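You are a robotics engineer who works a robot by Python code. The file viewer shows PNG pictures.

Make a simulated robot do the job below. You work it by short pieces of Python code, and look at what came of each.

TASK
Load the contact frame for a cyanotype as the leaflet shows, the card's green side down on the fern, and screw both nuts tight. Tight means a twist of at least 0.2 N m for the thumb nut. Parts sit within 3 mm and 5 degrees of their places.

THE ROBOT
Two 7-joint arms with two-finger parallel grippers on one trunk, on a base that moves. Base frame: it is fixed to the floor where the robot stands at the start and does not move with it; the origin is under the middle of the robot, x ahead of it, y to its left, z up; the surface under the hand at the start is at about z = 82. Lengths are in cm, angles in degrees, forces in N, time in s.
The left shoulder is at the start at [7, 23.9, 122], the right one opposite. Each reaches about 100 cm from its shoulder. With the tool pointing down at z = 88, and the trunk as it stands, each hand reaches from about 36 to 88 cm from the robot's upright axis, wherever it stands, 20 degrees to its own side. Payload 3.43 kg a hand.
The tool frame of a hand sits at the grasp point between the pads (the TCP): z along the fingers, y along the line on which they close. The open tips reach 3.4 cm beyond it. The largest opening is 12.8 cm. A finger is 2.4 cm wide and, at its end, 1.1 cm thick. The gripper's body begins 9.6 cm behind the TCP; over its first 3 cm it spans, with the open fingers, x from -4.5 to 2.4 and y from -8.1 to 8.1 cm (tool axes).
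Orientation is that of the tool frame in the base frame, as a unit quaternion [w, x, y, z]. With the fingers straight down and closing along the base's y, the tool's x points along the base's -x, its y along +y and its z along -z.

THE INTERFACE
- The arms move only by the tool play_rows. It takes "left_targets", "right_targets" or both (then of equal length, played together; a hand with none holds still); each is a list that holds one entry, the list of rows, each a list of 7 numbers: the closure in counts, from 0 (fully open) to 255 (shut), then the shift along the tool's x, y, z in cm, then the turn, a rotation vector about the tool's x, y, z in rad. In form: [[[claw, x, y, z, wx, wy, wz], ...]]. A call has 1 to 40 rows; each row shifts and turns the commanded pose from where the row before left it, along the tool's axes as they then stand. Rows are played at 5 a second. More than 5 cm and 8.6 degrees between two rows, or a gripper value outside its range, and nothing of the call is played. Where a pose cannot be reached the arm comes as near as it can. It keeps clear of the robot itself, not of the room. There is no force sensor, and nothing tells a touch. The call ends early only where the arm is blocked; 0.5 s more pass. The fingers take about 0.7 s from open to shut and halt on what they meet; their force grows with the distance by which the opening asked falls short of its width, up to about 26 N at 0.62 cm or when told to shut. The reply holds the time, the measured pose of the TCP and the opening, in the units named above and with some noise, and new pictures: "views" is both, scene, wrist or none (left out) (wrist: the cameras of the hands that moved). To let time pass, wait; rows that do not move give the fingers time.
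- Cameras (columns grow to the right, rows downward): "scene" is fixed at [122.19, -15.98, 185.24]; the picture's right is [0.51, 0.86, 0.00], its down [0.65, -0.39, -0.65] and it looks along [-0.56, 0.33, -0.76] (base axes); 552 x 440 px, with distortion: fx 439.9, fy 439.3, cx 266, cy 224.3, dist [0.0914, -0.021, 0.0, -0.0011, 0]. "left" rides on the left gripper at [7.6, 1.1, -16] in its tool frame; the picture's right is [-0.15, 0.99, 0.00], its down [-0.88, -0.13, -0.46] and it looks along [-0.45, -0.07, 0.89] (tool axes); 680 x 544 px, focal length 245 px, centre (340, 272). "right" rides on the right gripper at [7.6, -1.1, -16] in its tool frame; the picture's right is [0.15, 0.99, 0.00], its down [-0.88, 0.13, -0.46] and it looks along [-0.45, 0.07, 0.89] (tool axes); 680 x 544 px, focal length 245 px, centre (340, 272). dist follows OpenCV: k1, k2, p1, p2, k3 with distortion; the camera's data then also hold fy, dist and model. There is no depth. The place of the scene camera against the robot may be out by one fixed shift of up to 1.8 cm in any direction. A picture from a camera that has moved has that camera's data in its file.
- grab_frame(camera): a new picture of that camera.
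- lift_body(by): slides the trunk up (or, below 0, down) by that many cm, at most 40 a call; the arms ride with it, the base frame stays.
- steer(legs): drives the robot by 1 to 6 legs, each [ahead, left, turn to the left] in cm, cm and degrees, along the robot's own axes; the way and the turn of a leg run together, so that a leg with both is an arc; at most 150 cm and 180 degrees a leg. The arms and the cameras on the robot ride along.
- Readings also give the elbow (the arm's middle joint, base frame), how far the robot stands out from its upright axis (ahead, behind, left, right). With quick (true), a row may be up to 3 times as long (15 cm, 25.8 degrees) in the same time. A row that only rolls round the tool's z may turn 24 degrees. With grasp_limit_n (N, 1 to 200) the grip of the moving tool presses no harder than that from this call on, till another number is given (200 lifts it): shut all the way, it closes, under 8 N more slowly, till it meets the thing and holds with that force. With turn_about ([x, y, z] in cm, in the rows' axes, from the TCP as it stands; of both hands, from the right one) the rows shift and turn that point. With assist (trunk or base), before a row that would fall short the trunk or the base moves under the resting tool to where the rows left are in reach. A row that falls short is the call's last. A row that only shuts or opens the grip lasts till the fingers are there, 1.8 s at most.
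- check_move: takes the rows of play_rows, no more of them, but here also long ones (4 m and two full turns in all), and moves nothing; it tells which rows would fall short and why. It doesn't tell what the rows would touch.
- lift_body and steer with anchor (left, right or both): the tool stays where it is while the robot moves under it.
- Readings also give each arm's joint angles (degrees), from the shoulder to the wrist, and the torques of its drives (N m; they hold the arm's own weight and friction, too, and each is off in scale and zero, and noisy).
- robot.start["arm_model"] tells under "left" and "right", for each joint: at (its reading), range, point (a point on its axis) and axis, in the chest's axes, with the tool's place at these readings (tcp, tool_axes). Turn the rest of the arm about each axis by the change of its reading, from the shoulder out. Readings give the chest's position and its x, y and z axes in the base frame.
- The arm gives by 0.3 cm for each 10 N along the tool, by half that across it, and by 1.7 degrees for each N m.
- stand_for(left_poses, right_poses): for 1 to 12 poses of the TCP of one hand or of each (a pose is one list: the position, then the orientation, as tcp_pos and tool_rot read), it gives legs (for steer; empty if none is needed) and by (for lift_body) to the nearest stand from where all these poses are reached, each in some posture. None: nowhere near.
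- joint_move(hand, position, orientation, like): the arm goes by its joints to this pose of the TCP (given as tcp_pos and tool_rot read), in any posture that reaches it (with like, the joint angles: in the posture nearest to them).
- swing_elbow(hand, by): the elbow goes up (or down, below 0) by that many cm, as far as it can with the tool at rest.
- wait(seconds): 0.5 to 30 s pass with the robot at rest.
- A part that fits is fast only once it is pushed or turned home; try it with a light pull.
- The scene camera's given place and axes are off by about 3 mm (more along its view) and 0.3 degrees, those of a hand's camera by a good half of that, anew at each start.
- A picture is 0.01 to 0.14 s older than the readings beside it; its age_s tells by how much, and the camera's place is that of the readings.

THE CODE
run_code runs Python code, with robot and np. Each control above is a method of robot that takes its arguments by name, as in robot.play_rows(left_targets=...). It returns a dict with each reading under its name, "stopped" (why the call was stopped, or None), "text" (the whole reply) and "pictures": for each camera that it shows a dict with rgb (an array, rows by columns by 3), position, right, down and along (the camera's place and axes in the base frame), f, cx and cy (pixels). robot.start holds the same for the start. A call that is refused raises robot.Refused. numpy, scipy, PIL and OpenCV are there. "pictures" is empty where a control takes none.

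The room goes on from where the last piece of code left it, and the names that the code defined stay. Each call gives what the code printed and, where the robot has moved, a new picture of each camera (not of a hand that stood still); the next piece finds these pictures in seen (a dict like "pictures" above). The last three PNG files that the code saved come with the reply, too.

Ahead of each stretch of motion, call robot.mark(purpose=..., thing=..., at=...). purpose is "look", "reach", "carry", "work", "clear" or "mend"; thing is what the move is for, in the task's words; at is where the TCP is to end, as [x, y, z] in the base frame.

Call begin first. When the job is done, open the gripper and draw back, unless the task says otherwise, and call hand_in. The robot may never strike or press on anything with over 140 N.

Request:
begin()

```text
The code runs in /workdir/runs/start0.
t: 0.0
left_tcp_pos: [48.95, 54.1, 115.79]
left_tool_rot: [-0.001, 0.0, 1.0, 0.0]
left_finger_gap: 12.8
left_joint angles: [-16.1, 116.6, 19.0, 101.3, 115.1, -86.0, 18.6]
left_joint torques: [12.15, 20.88, 7.64, -3.63, -0.02, 0.1, -0.03]
left_elbow: [15.53, 61.89, 140.34]
right_tcp_pos: [51.55, 8.01, 117.28]
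right_tool_rot: [-0.001, 0.0, 1.0, 0.0]
right_finger_gap: 12.78
right_joint angles: [102.7, 5.4, -75.9, 93.5, -76.2, 104.0, -88.7]
right_joint torques: [24.25, 1.31, 8.68, -1.58, -0.16, 0.0, -0.07]
right_elbow: [48.8, -24.76, 132.11]
trunk travel left (down, up): [-70.0, 24.0]
robot x, y, heading: [-0.03, 0.34, 0.3]
stands out: [58.4, 29.9, 70.2, 31.2]
chest position: [0.46, 0.33, 121.91]
chest axes: [[1.0, 0.0, -0.0036], [0.0, 1.0, -0.0022], [0.0036, 0.0022, 1.0]]
at 0 s; pictures: scene, right, left
```

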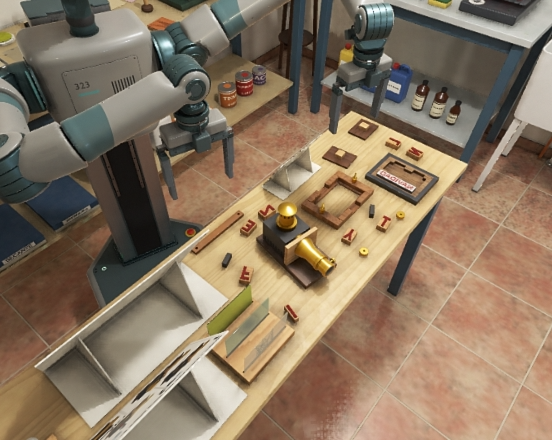

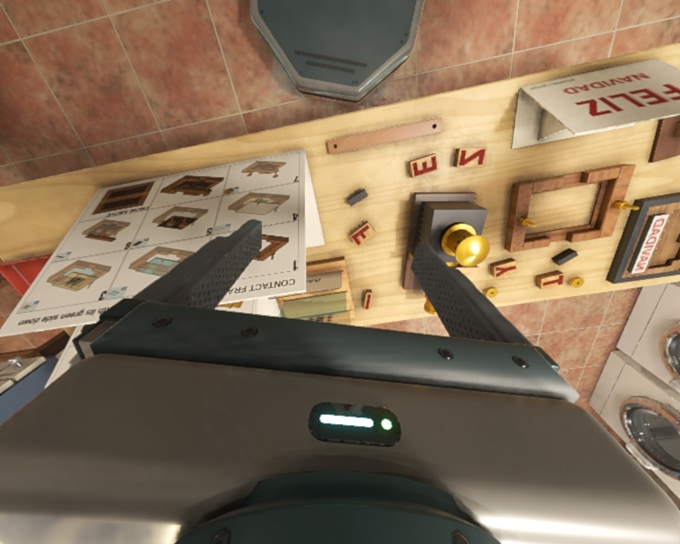

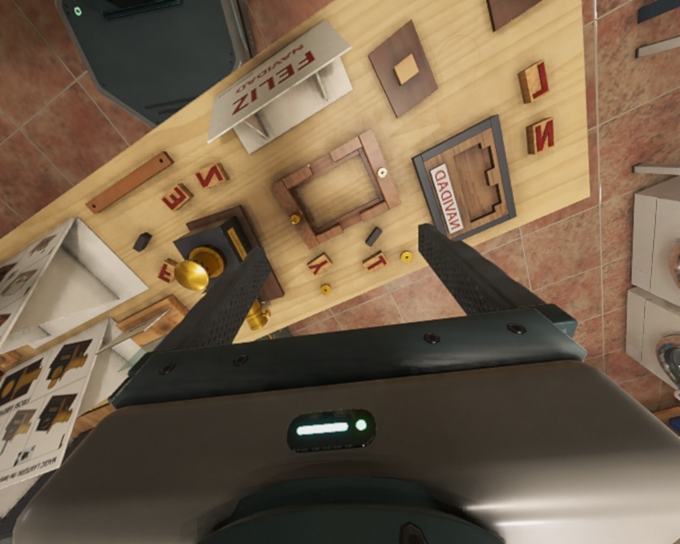

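```python
from PIL import Image
import cv2, os
print(os.getcwd())
print(robot.start.keys())
P=robot.start['pictures']
for k,v in P.items():
    print(k,{a:b for a,b in v.items() if a!='rgb'}, v['rgb'].shape)
    Image.fromarray(v['rgb']).save(f'start_{k}.png')
print(robot.start['arm_model'])
def crop(img,box,s,name,rot=0):
    im=Image.fromarray(img).crop(box)
    im=im.resize((int(im.width*s),int(im.height*s)),Image.BICUBIC)
    if rot: im=im.rotate(rot,expand=True)
    im.save(name)
crop(P['right']['rgb'],(0,130,360,360),4,'a.png',180)
crop(P['scene']['rgb'],(170,90,480,400),4,'b.png')
crop(P['left']['rgb'],(220,0,580,320),4,'c.png')
```

```text
/workdir/runs/start0
dict_keys(['stopped', 'text', 't', 'left_tcp_pos', 'left_tool_rot', 'left_finger_gap', 'left_joint angles', 'left_joint torques', 'left_elbow', 'right_tcp_pos', 'right_tool_rot', 'right_finger_gap', 'right_joint angles', 'right_joint torques', 'right_elbow', 'trunk travel left (down, up)', 'robot x, y, heading', 'stands out', 'chest position', 'chest axes', 'pictures', 'arm_model'])
scene {'position': array([122.19, -15.98, 185.24]), 'right': array([0.5107, 0.8598, 0.    ]), 'down': array([ 0.6528, -0.3878, -0.6507]), 'along': array([-0.5595,  0.3323, -0.7593]), 'f': 439.9, 'cx': 266.0, 'cy': 224.3, 'fy': 439.3, 'dist': array([ 0.0914, -0.021 ,  0.    , -0.0011,  0.    ]), 'model': 'radial', 'age_s': 0.047} (440, 552, 3)
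right {'position': array([ 44.  ,   6.97, 133.21]), 'right': array([-1.456e-01,  9.893e-01,  9.000e-04]), 'down': array([0.8815, 0.1293, 0.4542]), 'along': array([ 0.4492,  0.0669, -0.8909]), 'f': 244.6, 'cx': 340.0, 'cy': 272.0, 'age_s': 0.042} (544, 680, 3)
left {'position': array([ 41.37,  55.23, 131.68]), 'right': array([1.445e-01, 9.895e-01, 2.000e-04]), 'down': array([ 0.8812, -0.1288,  0.4548]), 'along': array([ 0.45  , -0.0656, -0.8907]), 'f': 244.6, 'cx': 340.0, 'cy': 272.0, 'age_s': 0.036} (544, 680, 3)
{'left': {'at': [-16.09, 116.63, 19.02, 101.25, 115.14, -86.05, 18.62], 'range': [[-66.0, 170.0], [-23.0, 147.0], [-147.0, 147.0], [2.0, 144.0], [-164.0, 164.0], [-115.0, 115.0], [-172.0, 172.0]], 'point': [[6.56, 16.06, 0.1], [6.56, 23.68, 0.11], [8.14, 35.15, 5.68], [15.05, 61.46, 18.73], [26.26, 60.8, 19.45], [47.91, 53.53, 17.99], [47.95, 53.55, 12.49]], 'axis': [[0.0, -1.0, -0.0022], [0.9618, 0.0006, -0.2737], [-0.1227, -0.893, -0.4331], [0.0821, 0.4258, -0.9011], [-0.9461, 0.3175, 0.0638], [-0.3185, -0.9479, -0.0055], [-0.0066, -0.0036, 1.0]], 'slides': [False, False, False, False, False, False, False], 'tcp': [48.07, 53.62, -5.61], 'tool_axes': [[-1.0, -0.0008, -0.0066], [-0.0008, 1.0, 0.0036], [0.0066, 0.0036, -1.0]]}, 'right': {'at': [102.66, 5.37, -75.89, 93.46, -76.23, 104.04, -88.67], 'range': [[-66.0, 170.0], [-23.0, 147.0], [-147.0, 147.0], [2.0, 144.0], [-164.0, 164.0], [-115.0, 115.0], [-172.0, 172.0]], 'point': [[6.56, -16.6, 0.02], [6.56, -24.21, 0.01], [19.04, -25.42, 2.85], [48.25, -25.09, 10.35], [51.16, -14.77, 13.77], [50.61, 7.4, 19.4], [50.64, 7.42, 13.9]], 'axis': [[0.0, -1.0, -0.0022], [0.2227, 0.0021, -0.9749], [0.9706, -0.0941, 0.2215], [-0.2383, -0.2447, 0.9399], [-0.0243, 0.9689, 0.2461], [-0.9997, -0.0235, -0.0063], [0.0062, 0.0038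, -1.0]], 'slides': [False, False, False, False, False, False, False], 'tcp': [50.75, 7.49, -4.2], 'tool_axes': [[-1.0, -0.0002, -0.0062], [-0.0002, 1.0, 0.0038], [0.0062, 0.0038, -1.0]]}}
at 0 s; pictures: a.png, b.png, c.png
```

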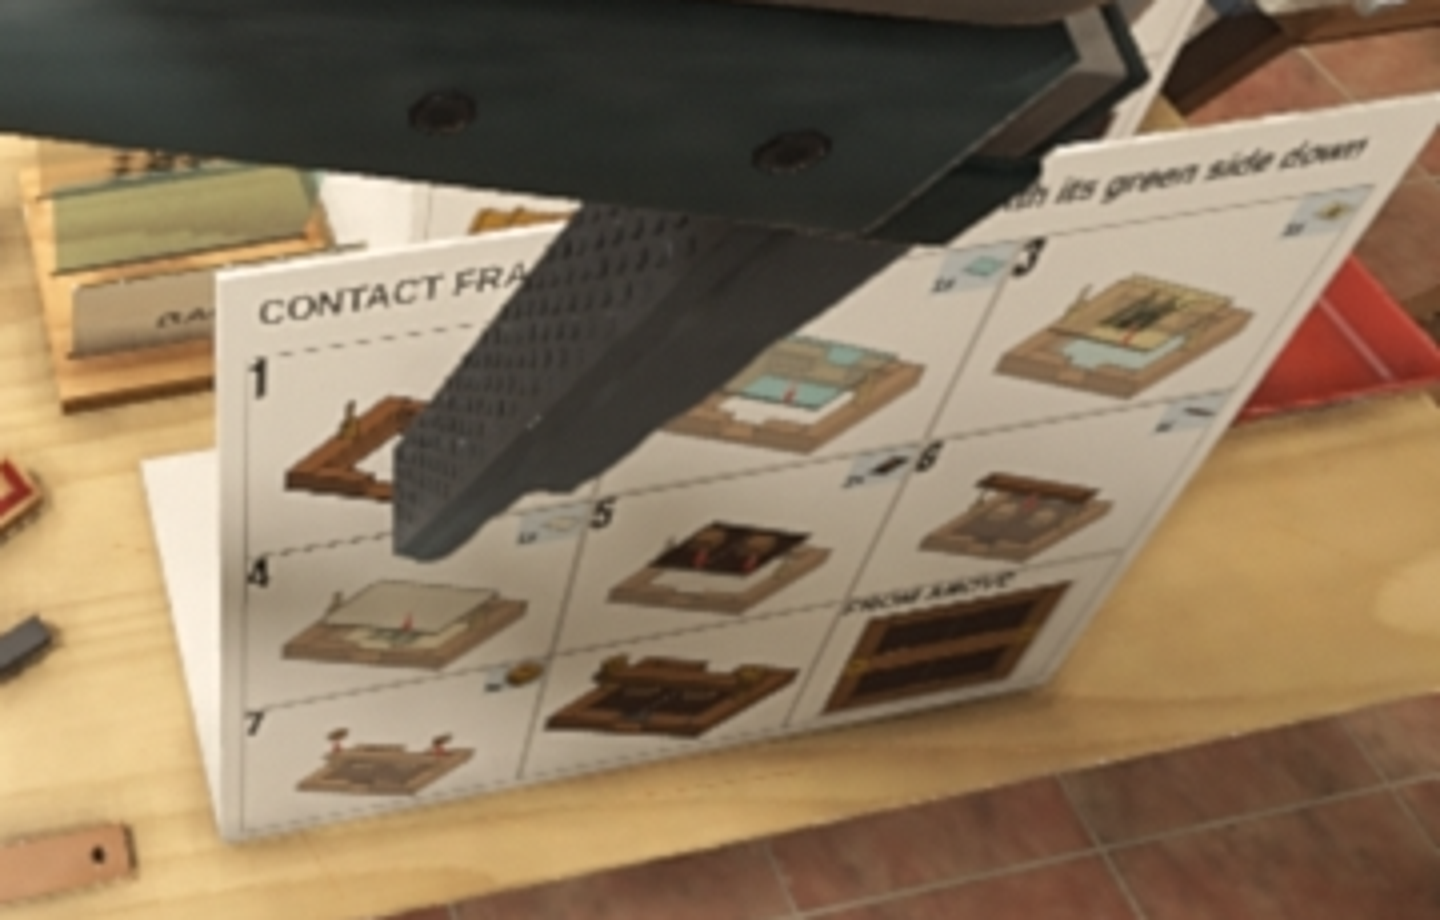

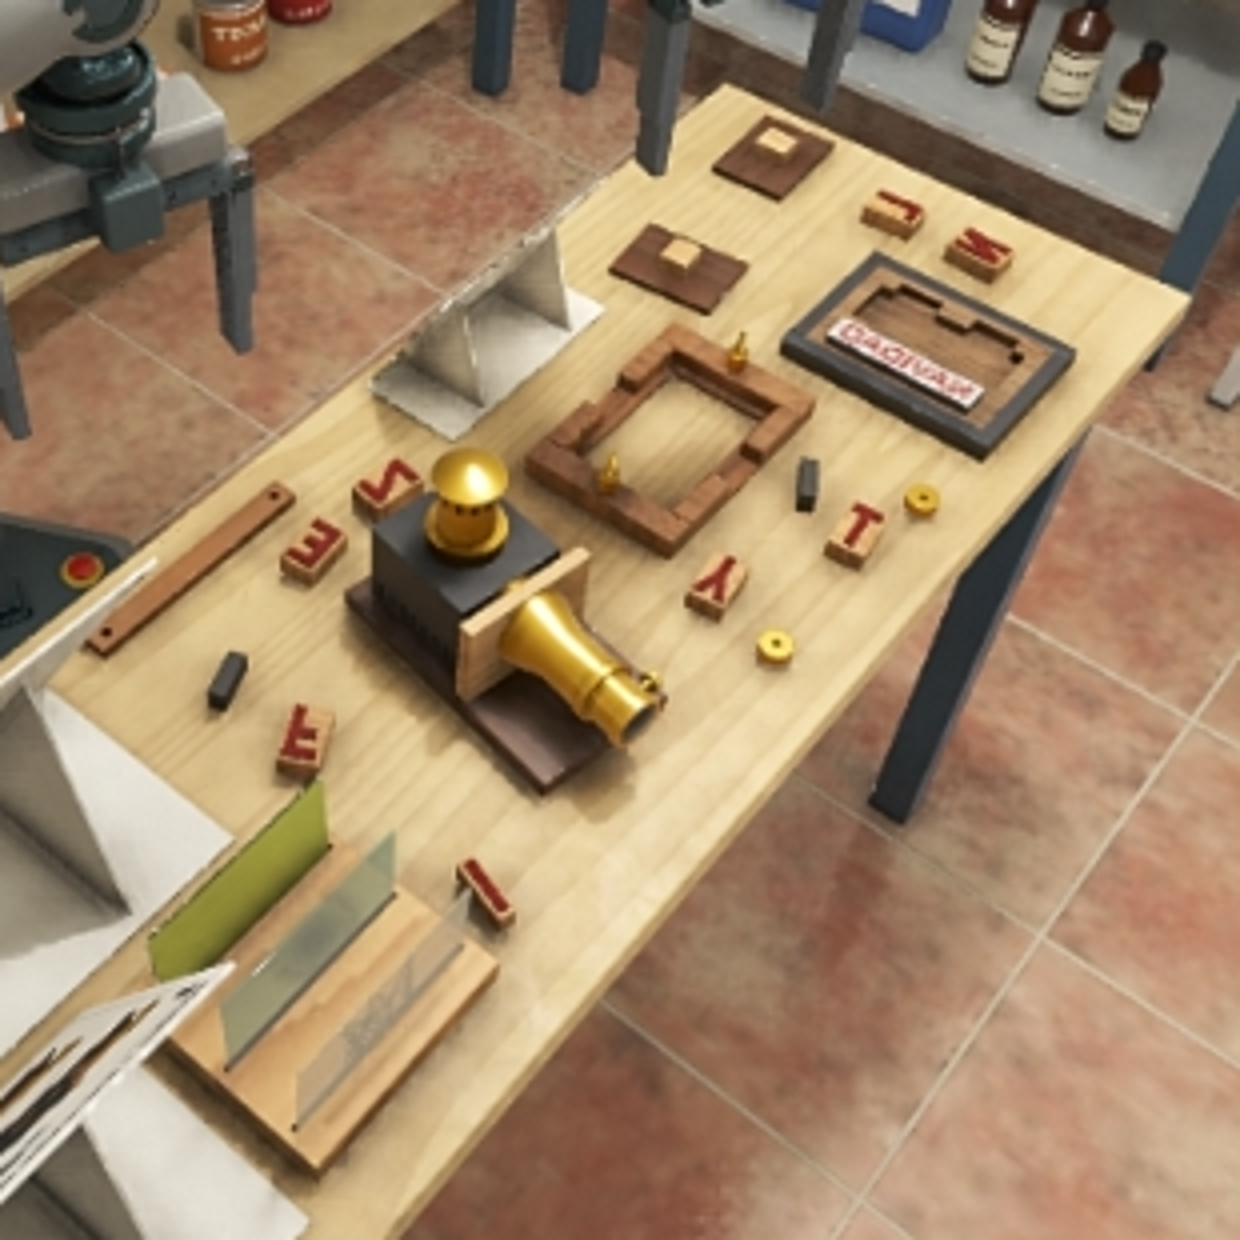

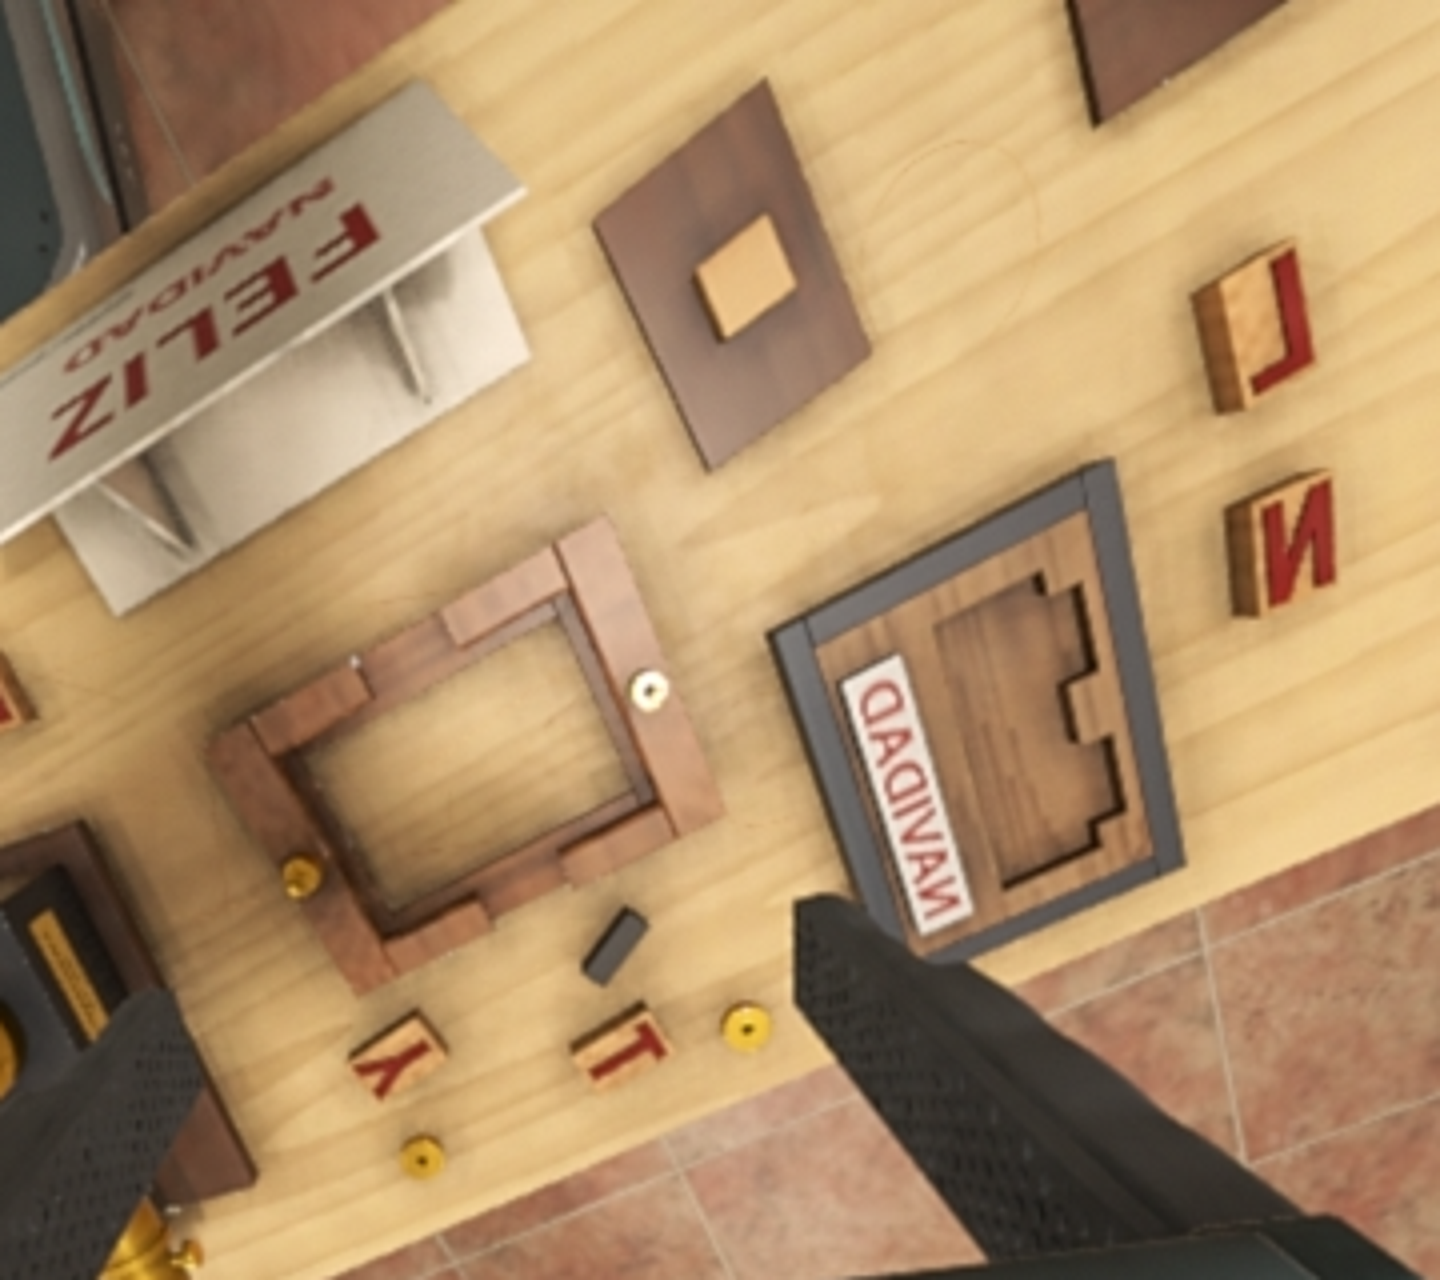

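```python
from scipy.spatial.transform import Rotation as Rot
def proj(cam,X):
    X=np.asarray(X,float); d=X-cam['position']
    x=d@cam['right']; y=d@cam['down']; z=d@cam['along']
    x=x/z; y=y/z
    if 'dist' in cam:
        k1,k2,p1,p2,k3=cam['dist']; r2=x*x+y*y; s=1+k1*r2+k2*r2**2+k3*r2**3
        x,y=x*s+2*p1*x*y+p2*(r2+2*x*x), y*s+p1*(r2+2*y*y)+2*p2*x*y
    return np.stack([cam['cx']+cam['f']*x, cam['cy']+cam.get('fy',cam['f'])*y],-1)
def ray(cam,uv):
    u,v=uv
    x=(u-cam['cx'])/cam['f']; y=(v-cam['cy'])/cam.get('fy',cam['f'])
    if 'dist' in cam:
        K=np.eye(3); p=cv2.undistortPoints(np.array([[[x,y]]],float),K,np.array(cam['dist'],float))[0,0]; x,y=p
    d=cam['along']+x*cam['right']+y*cam['down']; return d/np.linalg.norm(d)
def onz(cam,uv,z):
    d=ray(cam,uv); t=(z-cam['position'][2])/d[2]; return cam['position']+t*d
def tri(obs):
    A=np.zeros((3,3));b=np.zeros(3)
    for c,uv in obs:
        d=ray(c,uv);M=np.eye(3)-np.outer(d,d);A+=M;b+=M@c['position']
    X=np.linalg.solve(A,b)
    return X,[np.round(proj(c,X)-uv,1) for c,uv in obs]
def avg(cam,n=8):
    ps=[robot.grab_frame(camera=cam)['pictures'][cam] for i in range(n)]
    o=dict(ps[-1]); o['rgb']=np.mean([p['rgb'] for p in ps],0).round().astype(np.uint8)
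    for k in ['position','right','down','along']: o[k]=np.mean([p[k] for p in ps],0)
    return o
def ortho(cam,x0,x1,y0,y1,z,s,name=None,grid=5):
    # picture: up = +x, left = +y
    xs=np.arange(x1,x0,-1/s); ys=np.arange(y1,y0,-1/s)
    Y,X=np.meshgrid(ys,xs); Pts=np.stack([X,Y,np.full_like(X,z)],-1)
    uv=proj(cam,Pts).astype(np.float32)
    im=cv2.remap(cam['rgb'],uv[...,0],uv[...,1],cv2.INTER_CUBIC)
    if grid:
        ov=im.copy()
        for x in np.arange(np.ceil(x0/grid)*grid,x1,grid):
            r=int(round((x1-x)*s)); cv2.line(ov,(0,r),(im.shape[1],r),(0,0,255),1); cv2.putText(im,f'{x:g}',(2,r-2),0,0.45,(0,0,255),1);cv2.putText(ov,f'{x:g}',(2,r-2),0,0.45,(0,0,255),1)
        for y in np.arange(np.ceil(y0/grid)*grid,y1,grid):
            c=int(round((y1-y)*s)); cv2.line(ov,(c,0),(c,im.shape[0]),(0,0,255),1); cv2.putText(im,f'{y:g}',(c+2,12),0,0.45,(0,0,255),1);cv2.putText(ov,f'{y:g}',(c+2,12),0,0.45,(0,0,255),1)
        im=cv2.addWeighted(im,0.7,ov,0.3,0)
    if name: Image.fromarray(im).save(name)
    return im
import time
t0=time.time()
S0=avg('scene');L0=avg('left');R0=avg('right')
print(time.time()-t0, robot.grab_frame(camera='scene')['t'])
ortho(S0,25,90,-30,80,82,12,'a.png')
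ortho(L0,25,90,-30,80,82,12,'b.png')
ortho(R0,25,90,-30,80,82,12,'c.png')
```

```text
Traceback (most recent call last):
  File "code2", line 48, in <module>
    print(time.time()-t0, robot.grab_frame(camera='scene')['t'])
                          ~~~~~~~~~~~~~~~~~~~~~~~~~~~~~~~~^^^^^
KeyError: 't'
at 0 s; pictures: none, as the robot has not moved
```

```python
ortho(S0,25,90,-30,80,82,12,'a.png')
ortho(L0,25,90,-30,80,82,12,'b.png')
ortho(R0,25,90,-30,80,82,12,'c.png')
print(robot.grab_frame(camera='scene')['text'])
```

```text
taken
at 0 s; pictures: a.png, b.png, c.png
```

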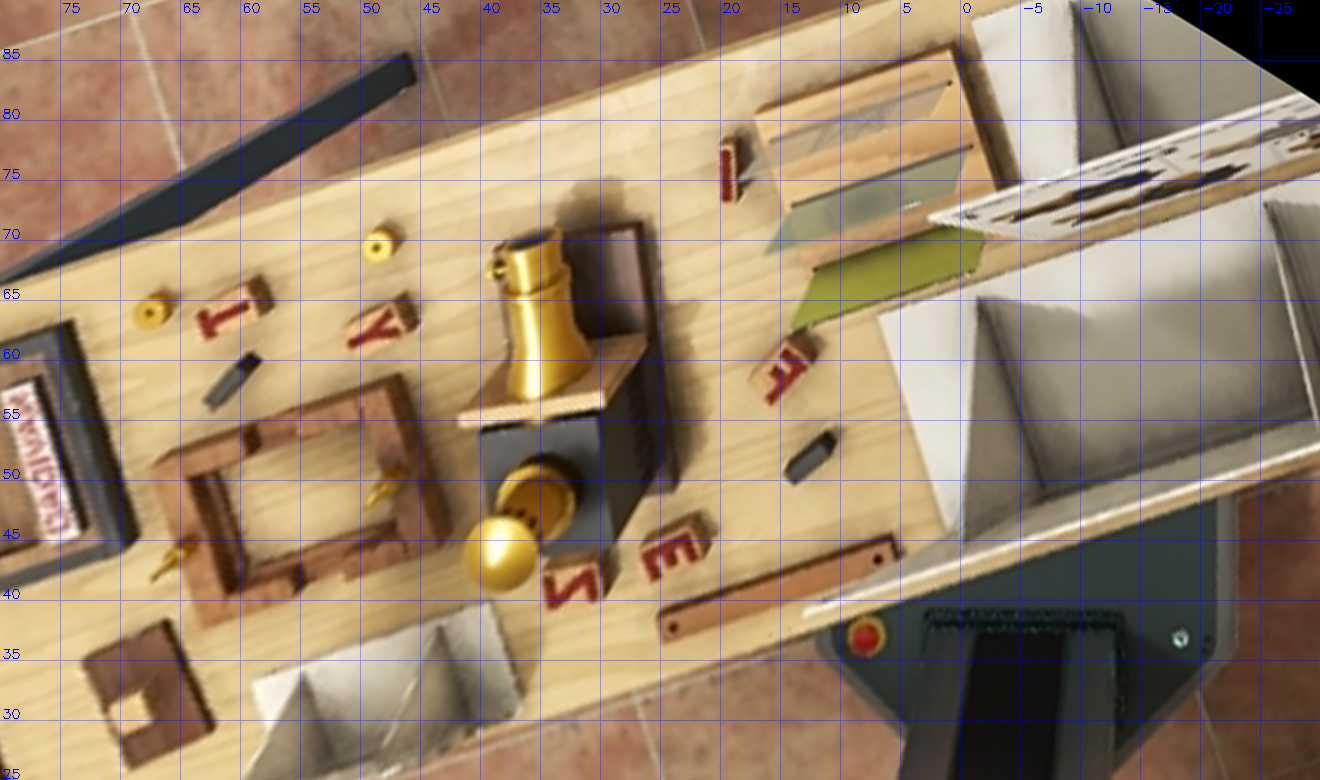

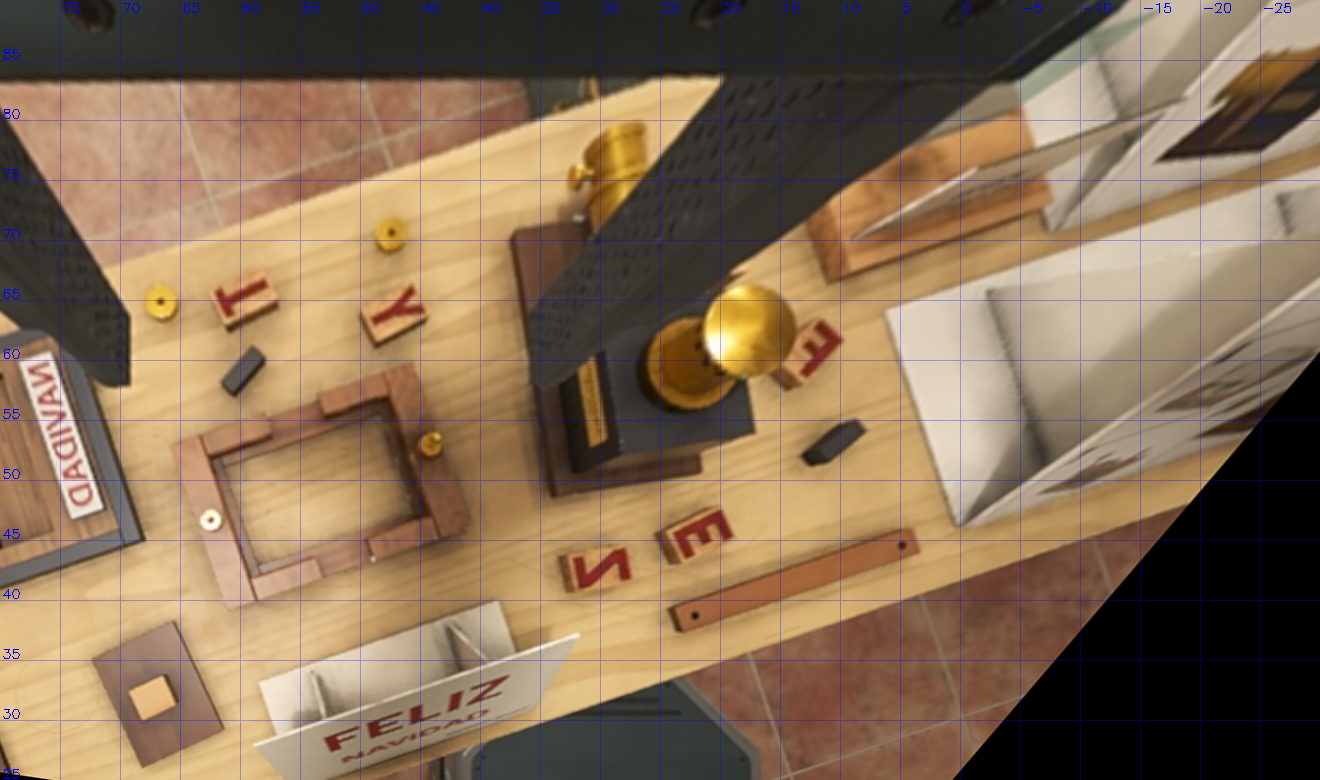

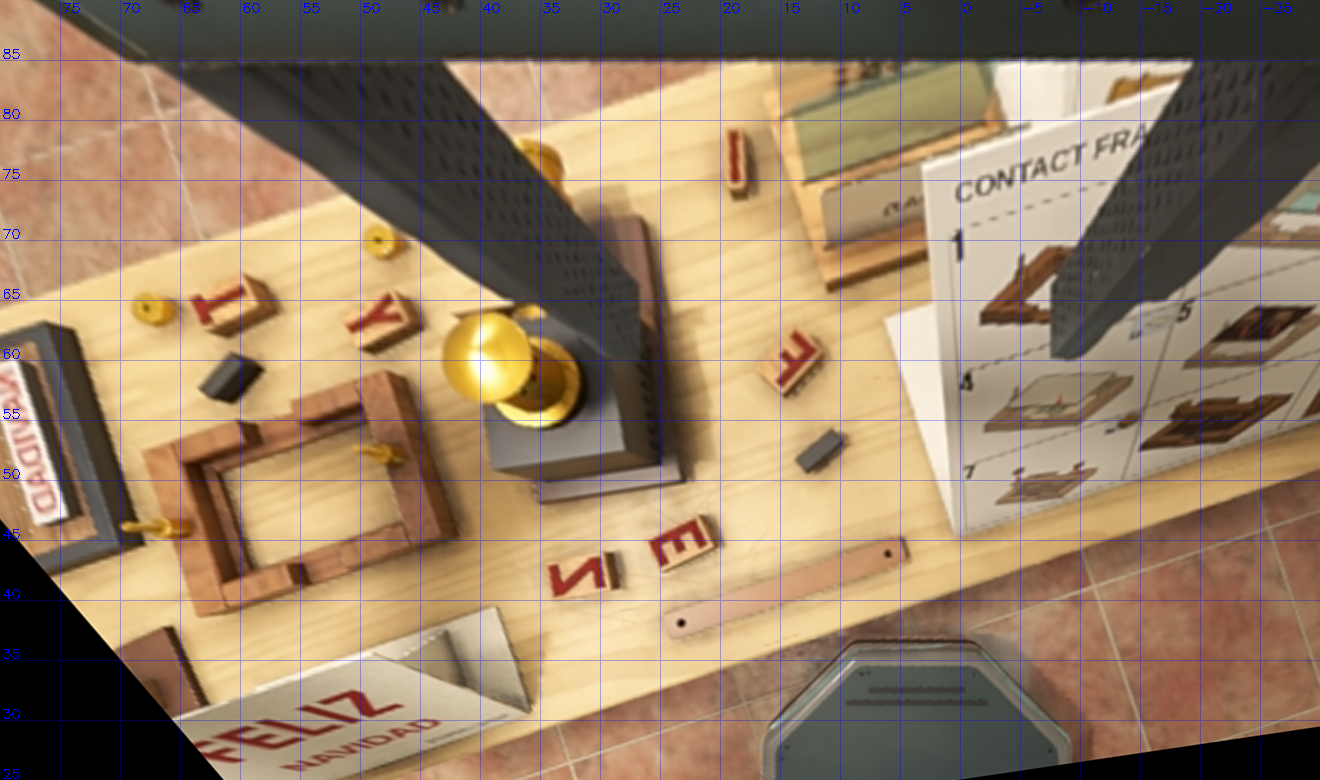

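```python
src=np.float32([[305.5,292.5],[-2,336],[99,187],[304,150.5]])
dst=np.float32([[20,20],[1420,20],[1420,1100],[20,1100]])
H=cv2.getPerspectiveTransform(src,dst)
im=cv2.warpPerspective(R0['rgb'],H,(1440,1120),flags=cv2.INTER_LANCZOS4)
Image.fromarray(im).save('a.png')
crop(S0['rgb'],(180,270,320,400),9,'b.png')
crop(S0['rgb'],(290,105,450,270),8,'c.png')
```

```text
at 0 s; pictures: a.png, b.png, c.png
```

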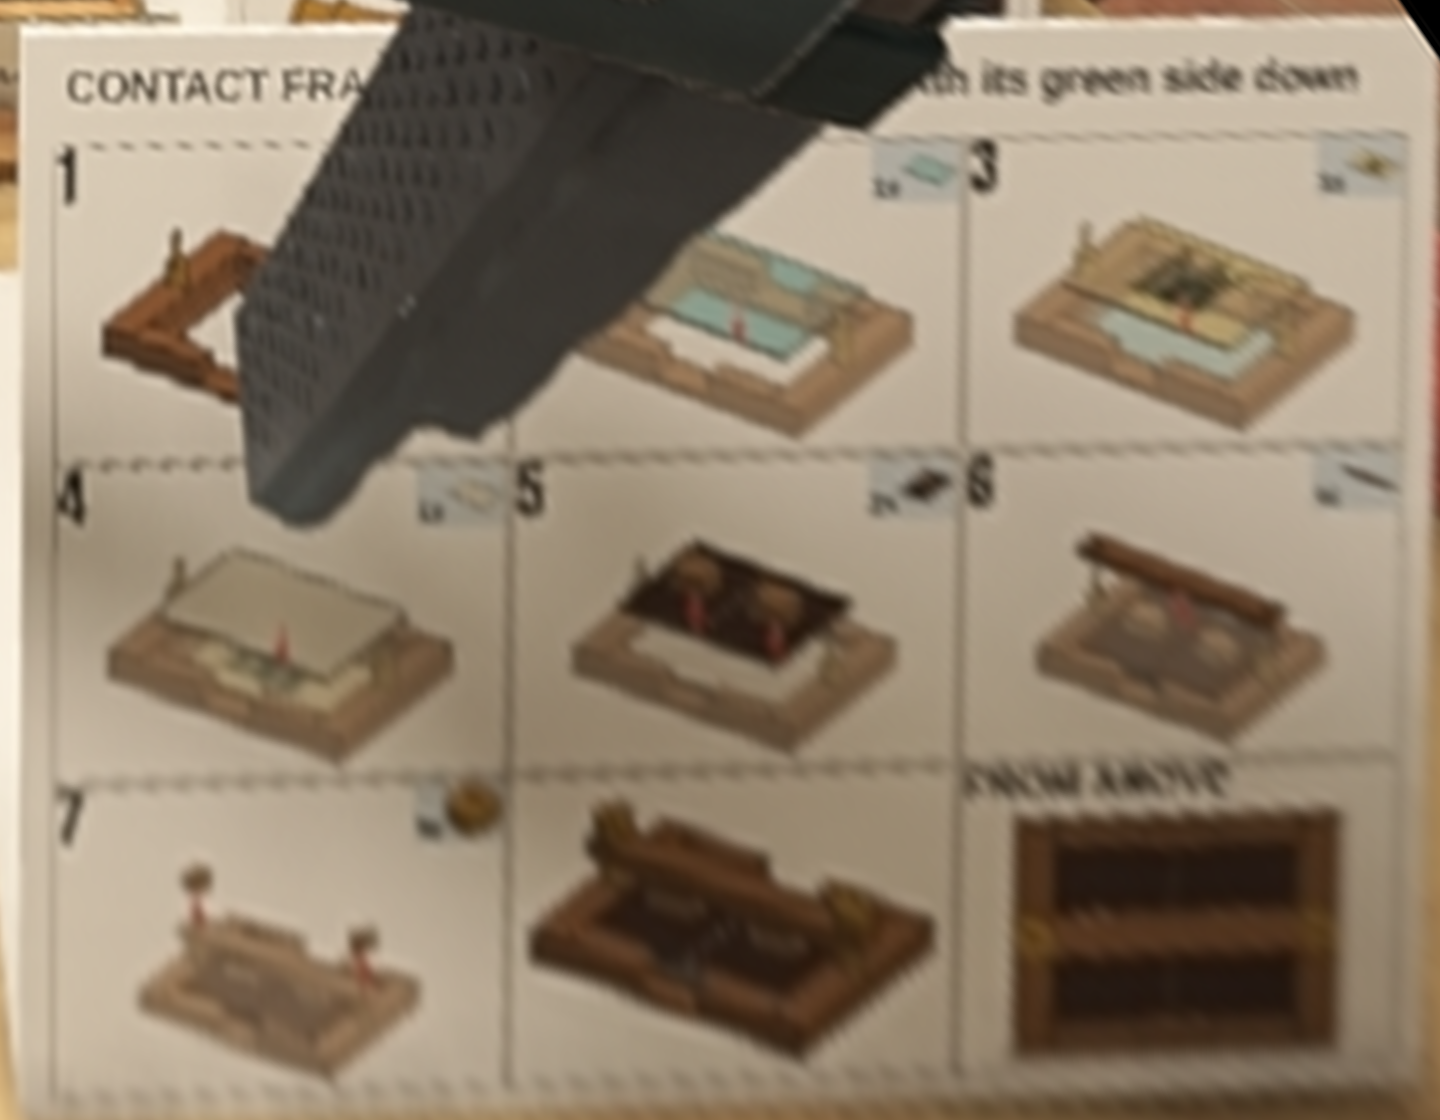

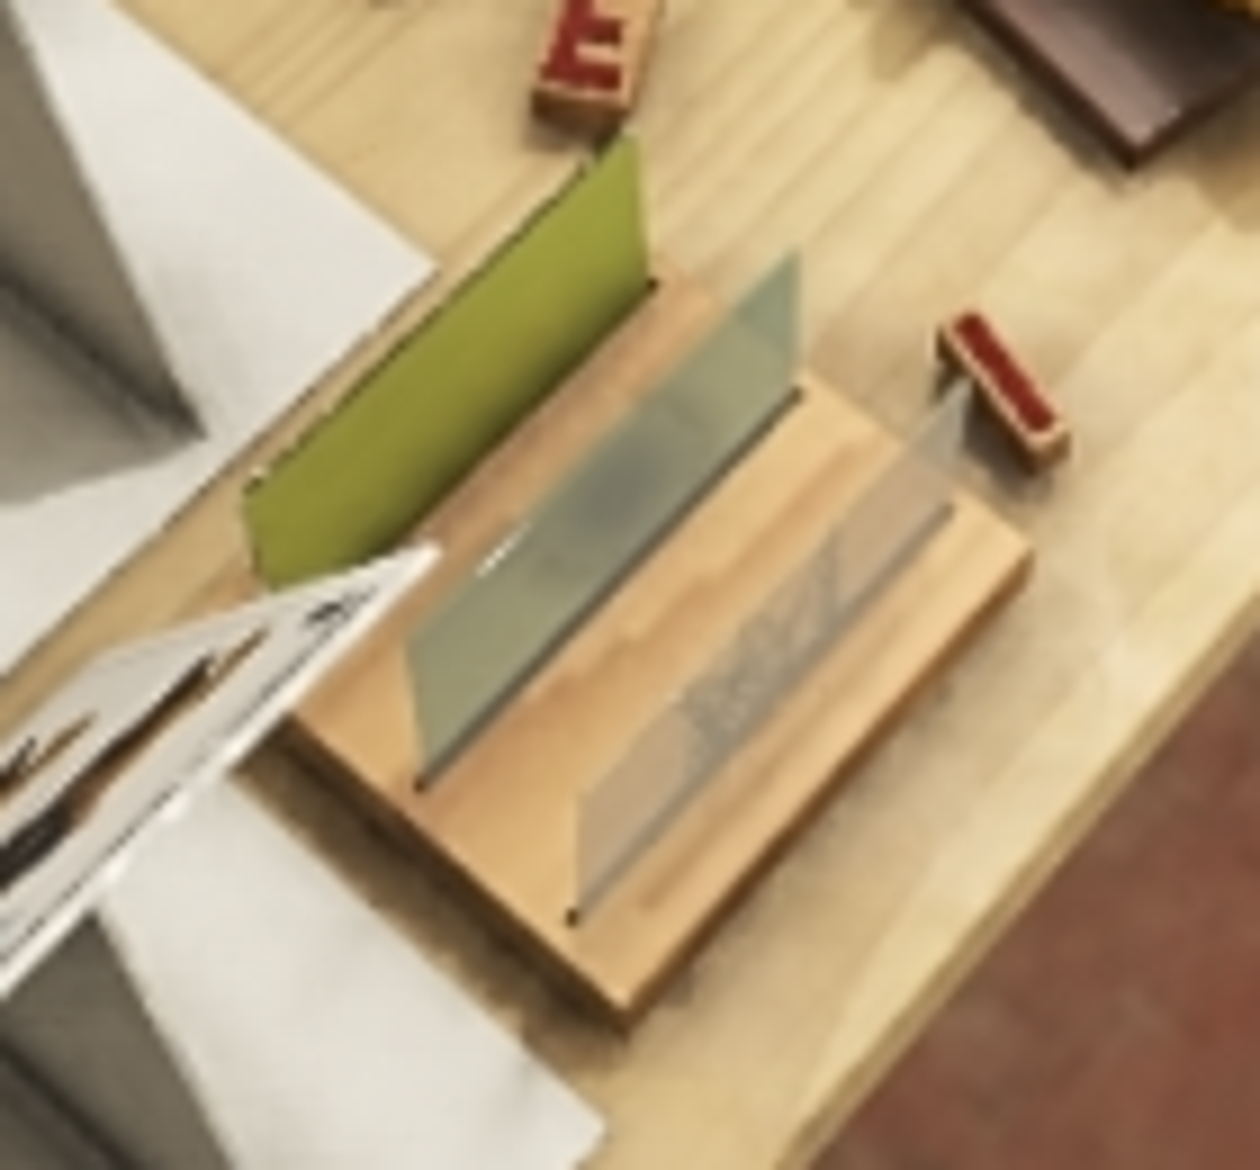

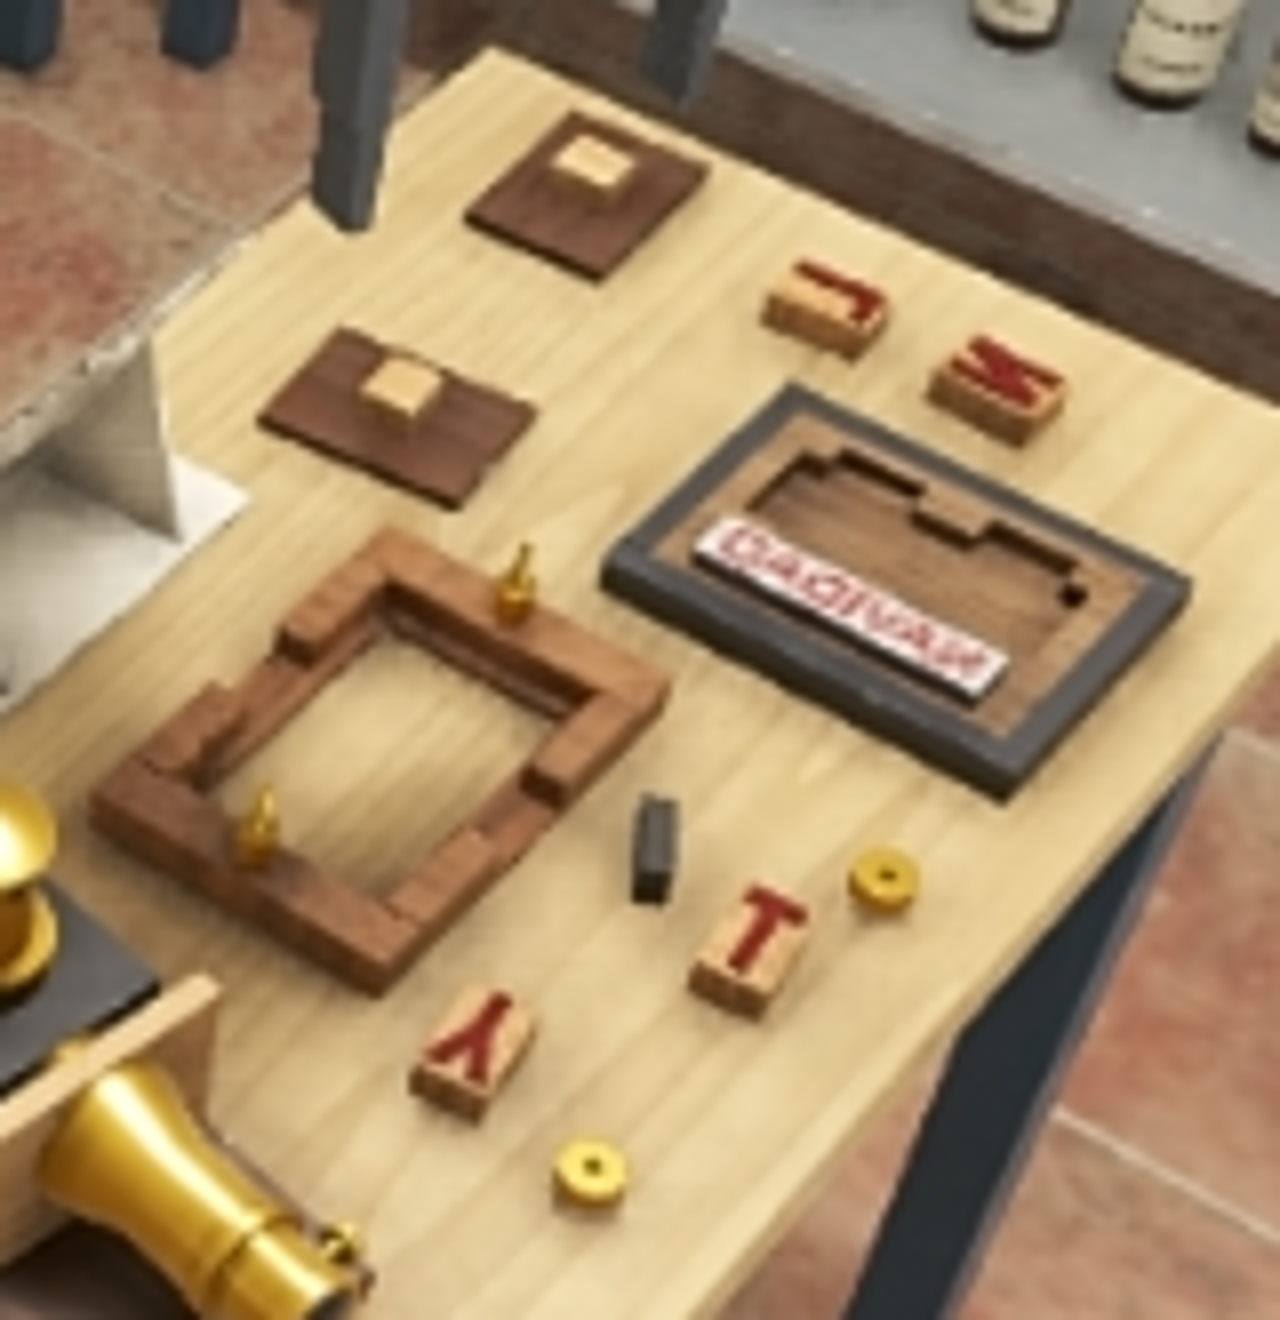

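```python
def zoom(cam,box,s,name=None,segs=None,pts=None,step=10,gamma=1.0):
    x0,y0,x1,y1=box
    M=np.array([[s,0,-x0*s],[0,s,-y0*s]],float)  # pixel centre (u,v)-> ((u-x0)*s,(v-y0)*s)
    rgb=cam['rgb']
    if gamma!=1: rgb=(255*(rgb/255.)**gamma).astype(np.uint8)
    im=cv2.warpAffine(rgb,M,(int((x1-x0)*s),int((y1-y0)*s)),flags=cv2.INTER_CUBIC)
    if step:
        for u in range(int(np.ceil(x0/step)*step),x1,step):
            c=int((u-x0)*s); cv2.line(im,(c,0),(c,8),(0,0,255),1); cv2.putText(im,str(u),(c+2,20),0,0.4,(0,0,255),1)
        for v in range(int(np.ceil(y0/step)*step),y1,step):
            c=int((v-y0)*s); cv2.line(im,(0,c),(8,c),(0,0,255),1); cv2.putText(im,str(v),(10,c+4),0,0.4,(0,0,255),1)
    if segs is not None:
        for sg in segs:
            col=sg[2] if len(sg)>2 else (0,255,255)
            a,b=np.array(sg[0],float),np.array(sg[1],float)
            q=(proj(cam,np.linspace(a,b,6))-[x0,y0])*s
            cv2.polylines(im,[np.round(q*16).astype(np.int32)],False,col,1,cv2.LINE_AA,4)
    if pts is not None:
        for p in pts:
            q=(proj(cam,p)-[x0,y0])*s
            cv2.drawMarker(im,(int(round(q[0])),int(round(q[1]))),(255,0,255),cv2.MARKER_CROSS,11,1)
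    if name: Image.fromarray(im).save(name)
    return im
zoom(L0,(265,120,425,300),8,'a.png')
zoom(R0,(480,150,650,310),8,'b.png')
zoom(S0,(295,160,415,265),12,'c.png')
```

```text
at 0 s; pictures: a.png, b.png, c.png
```

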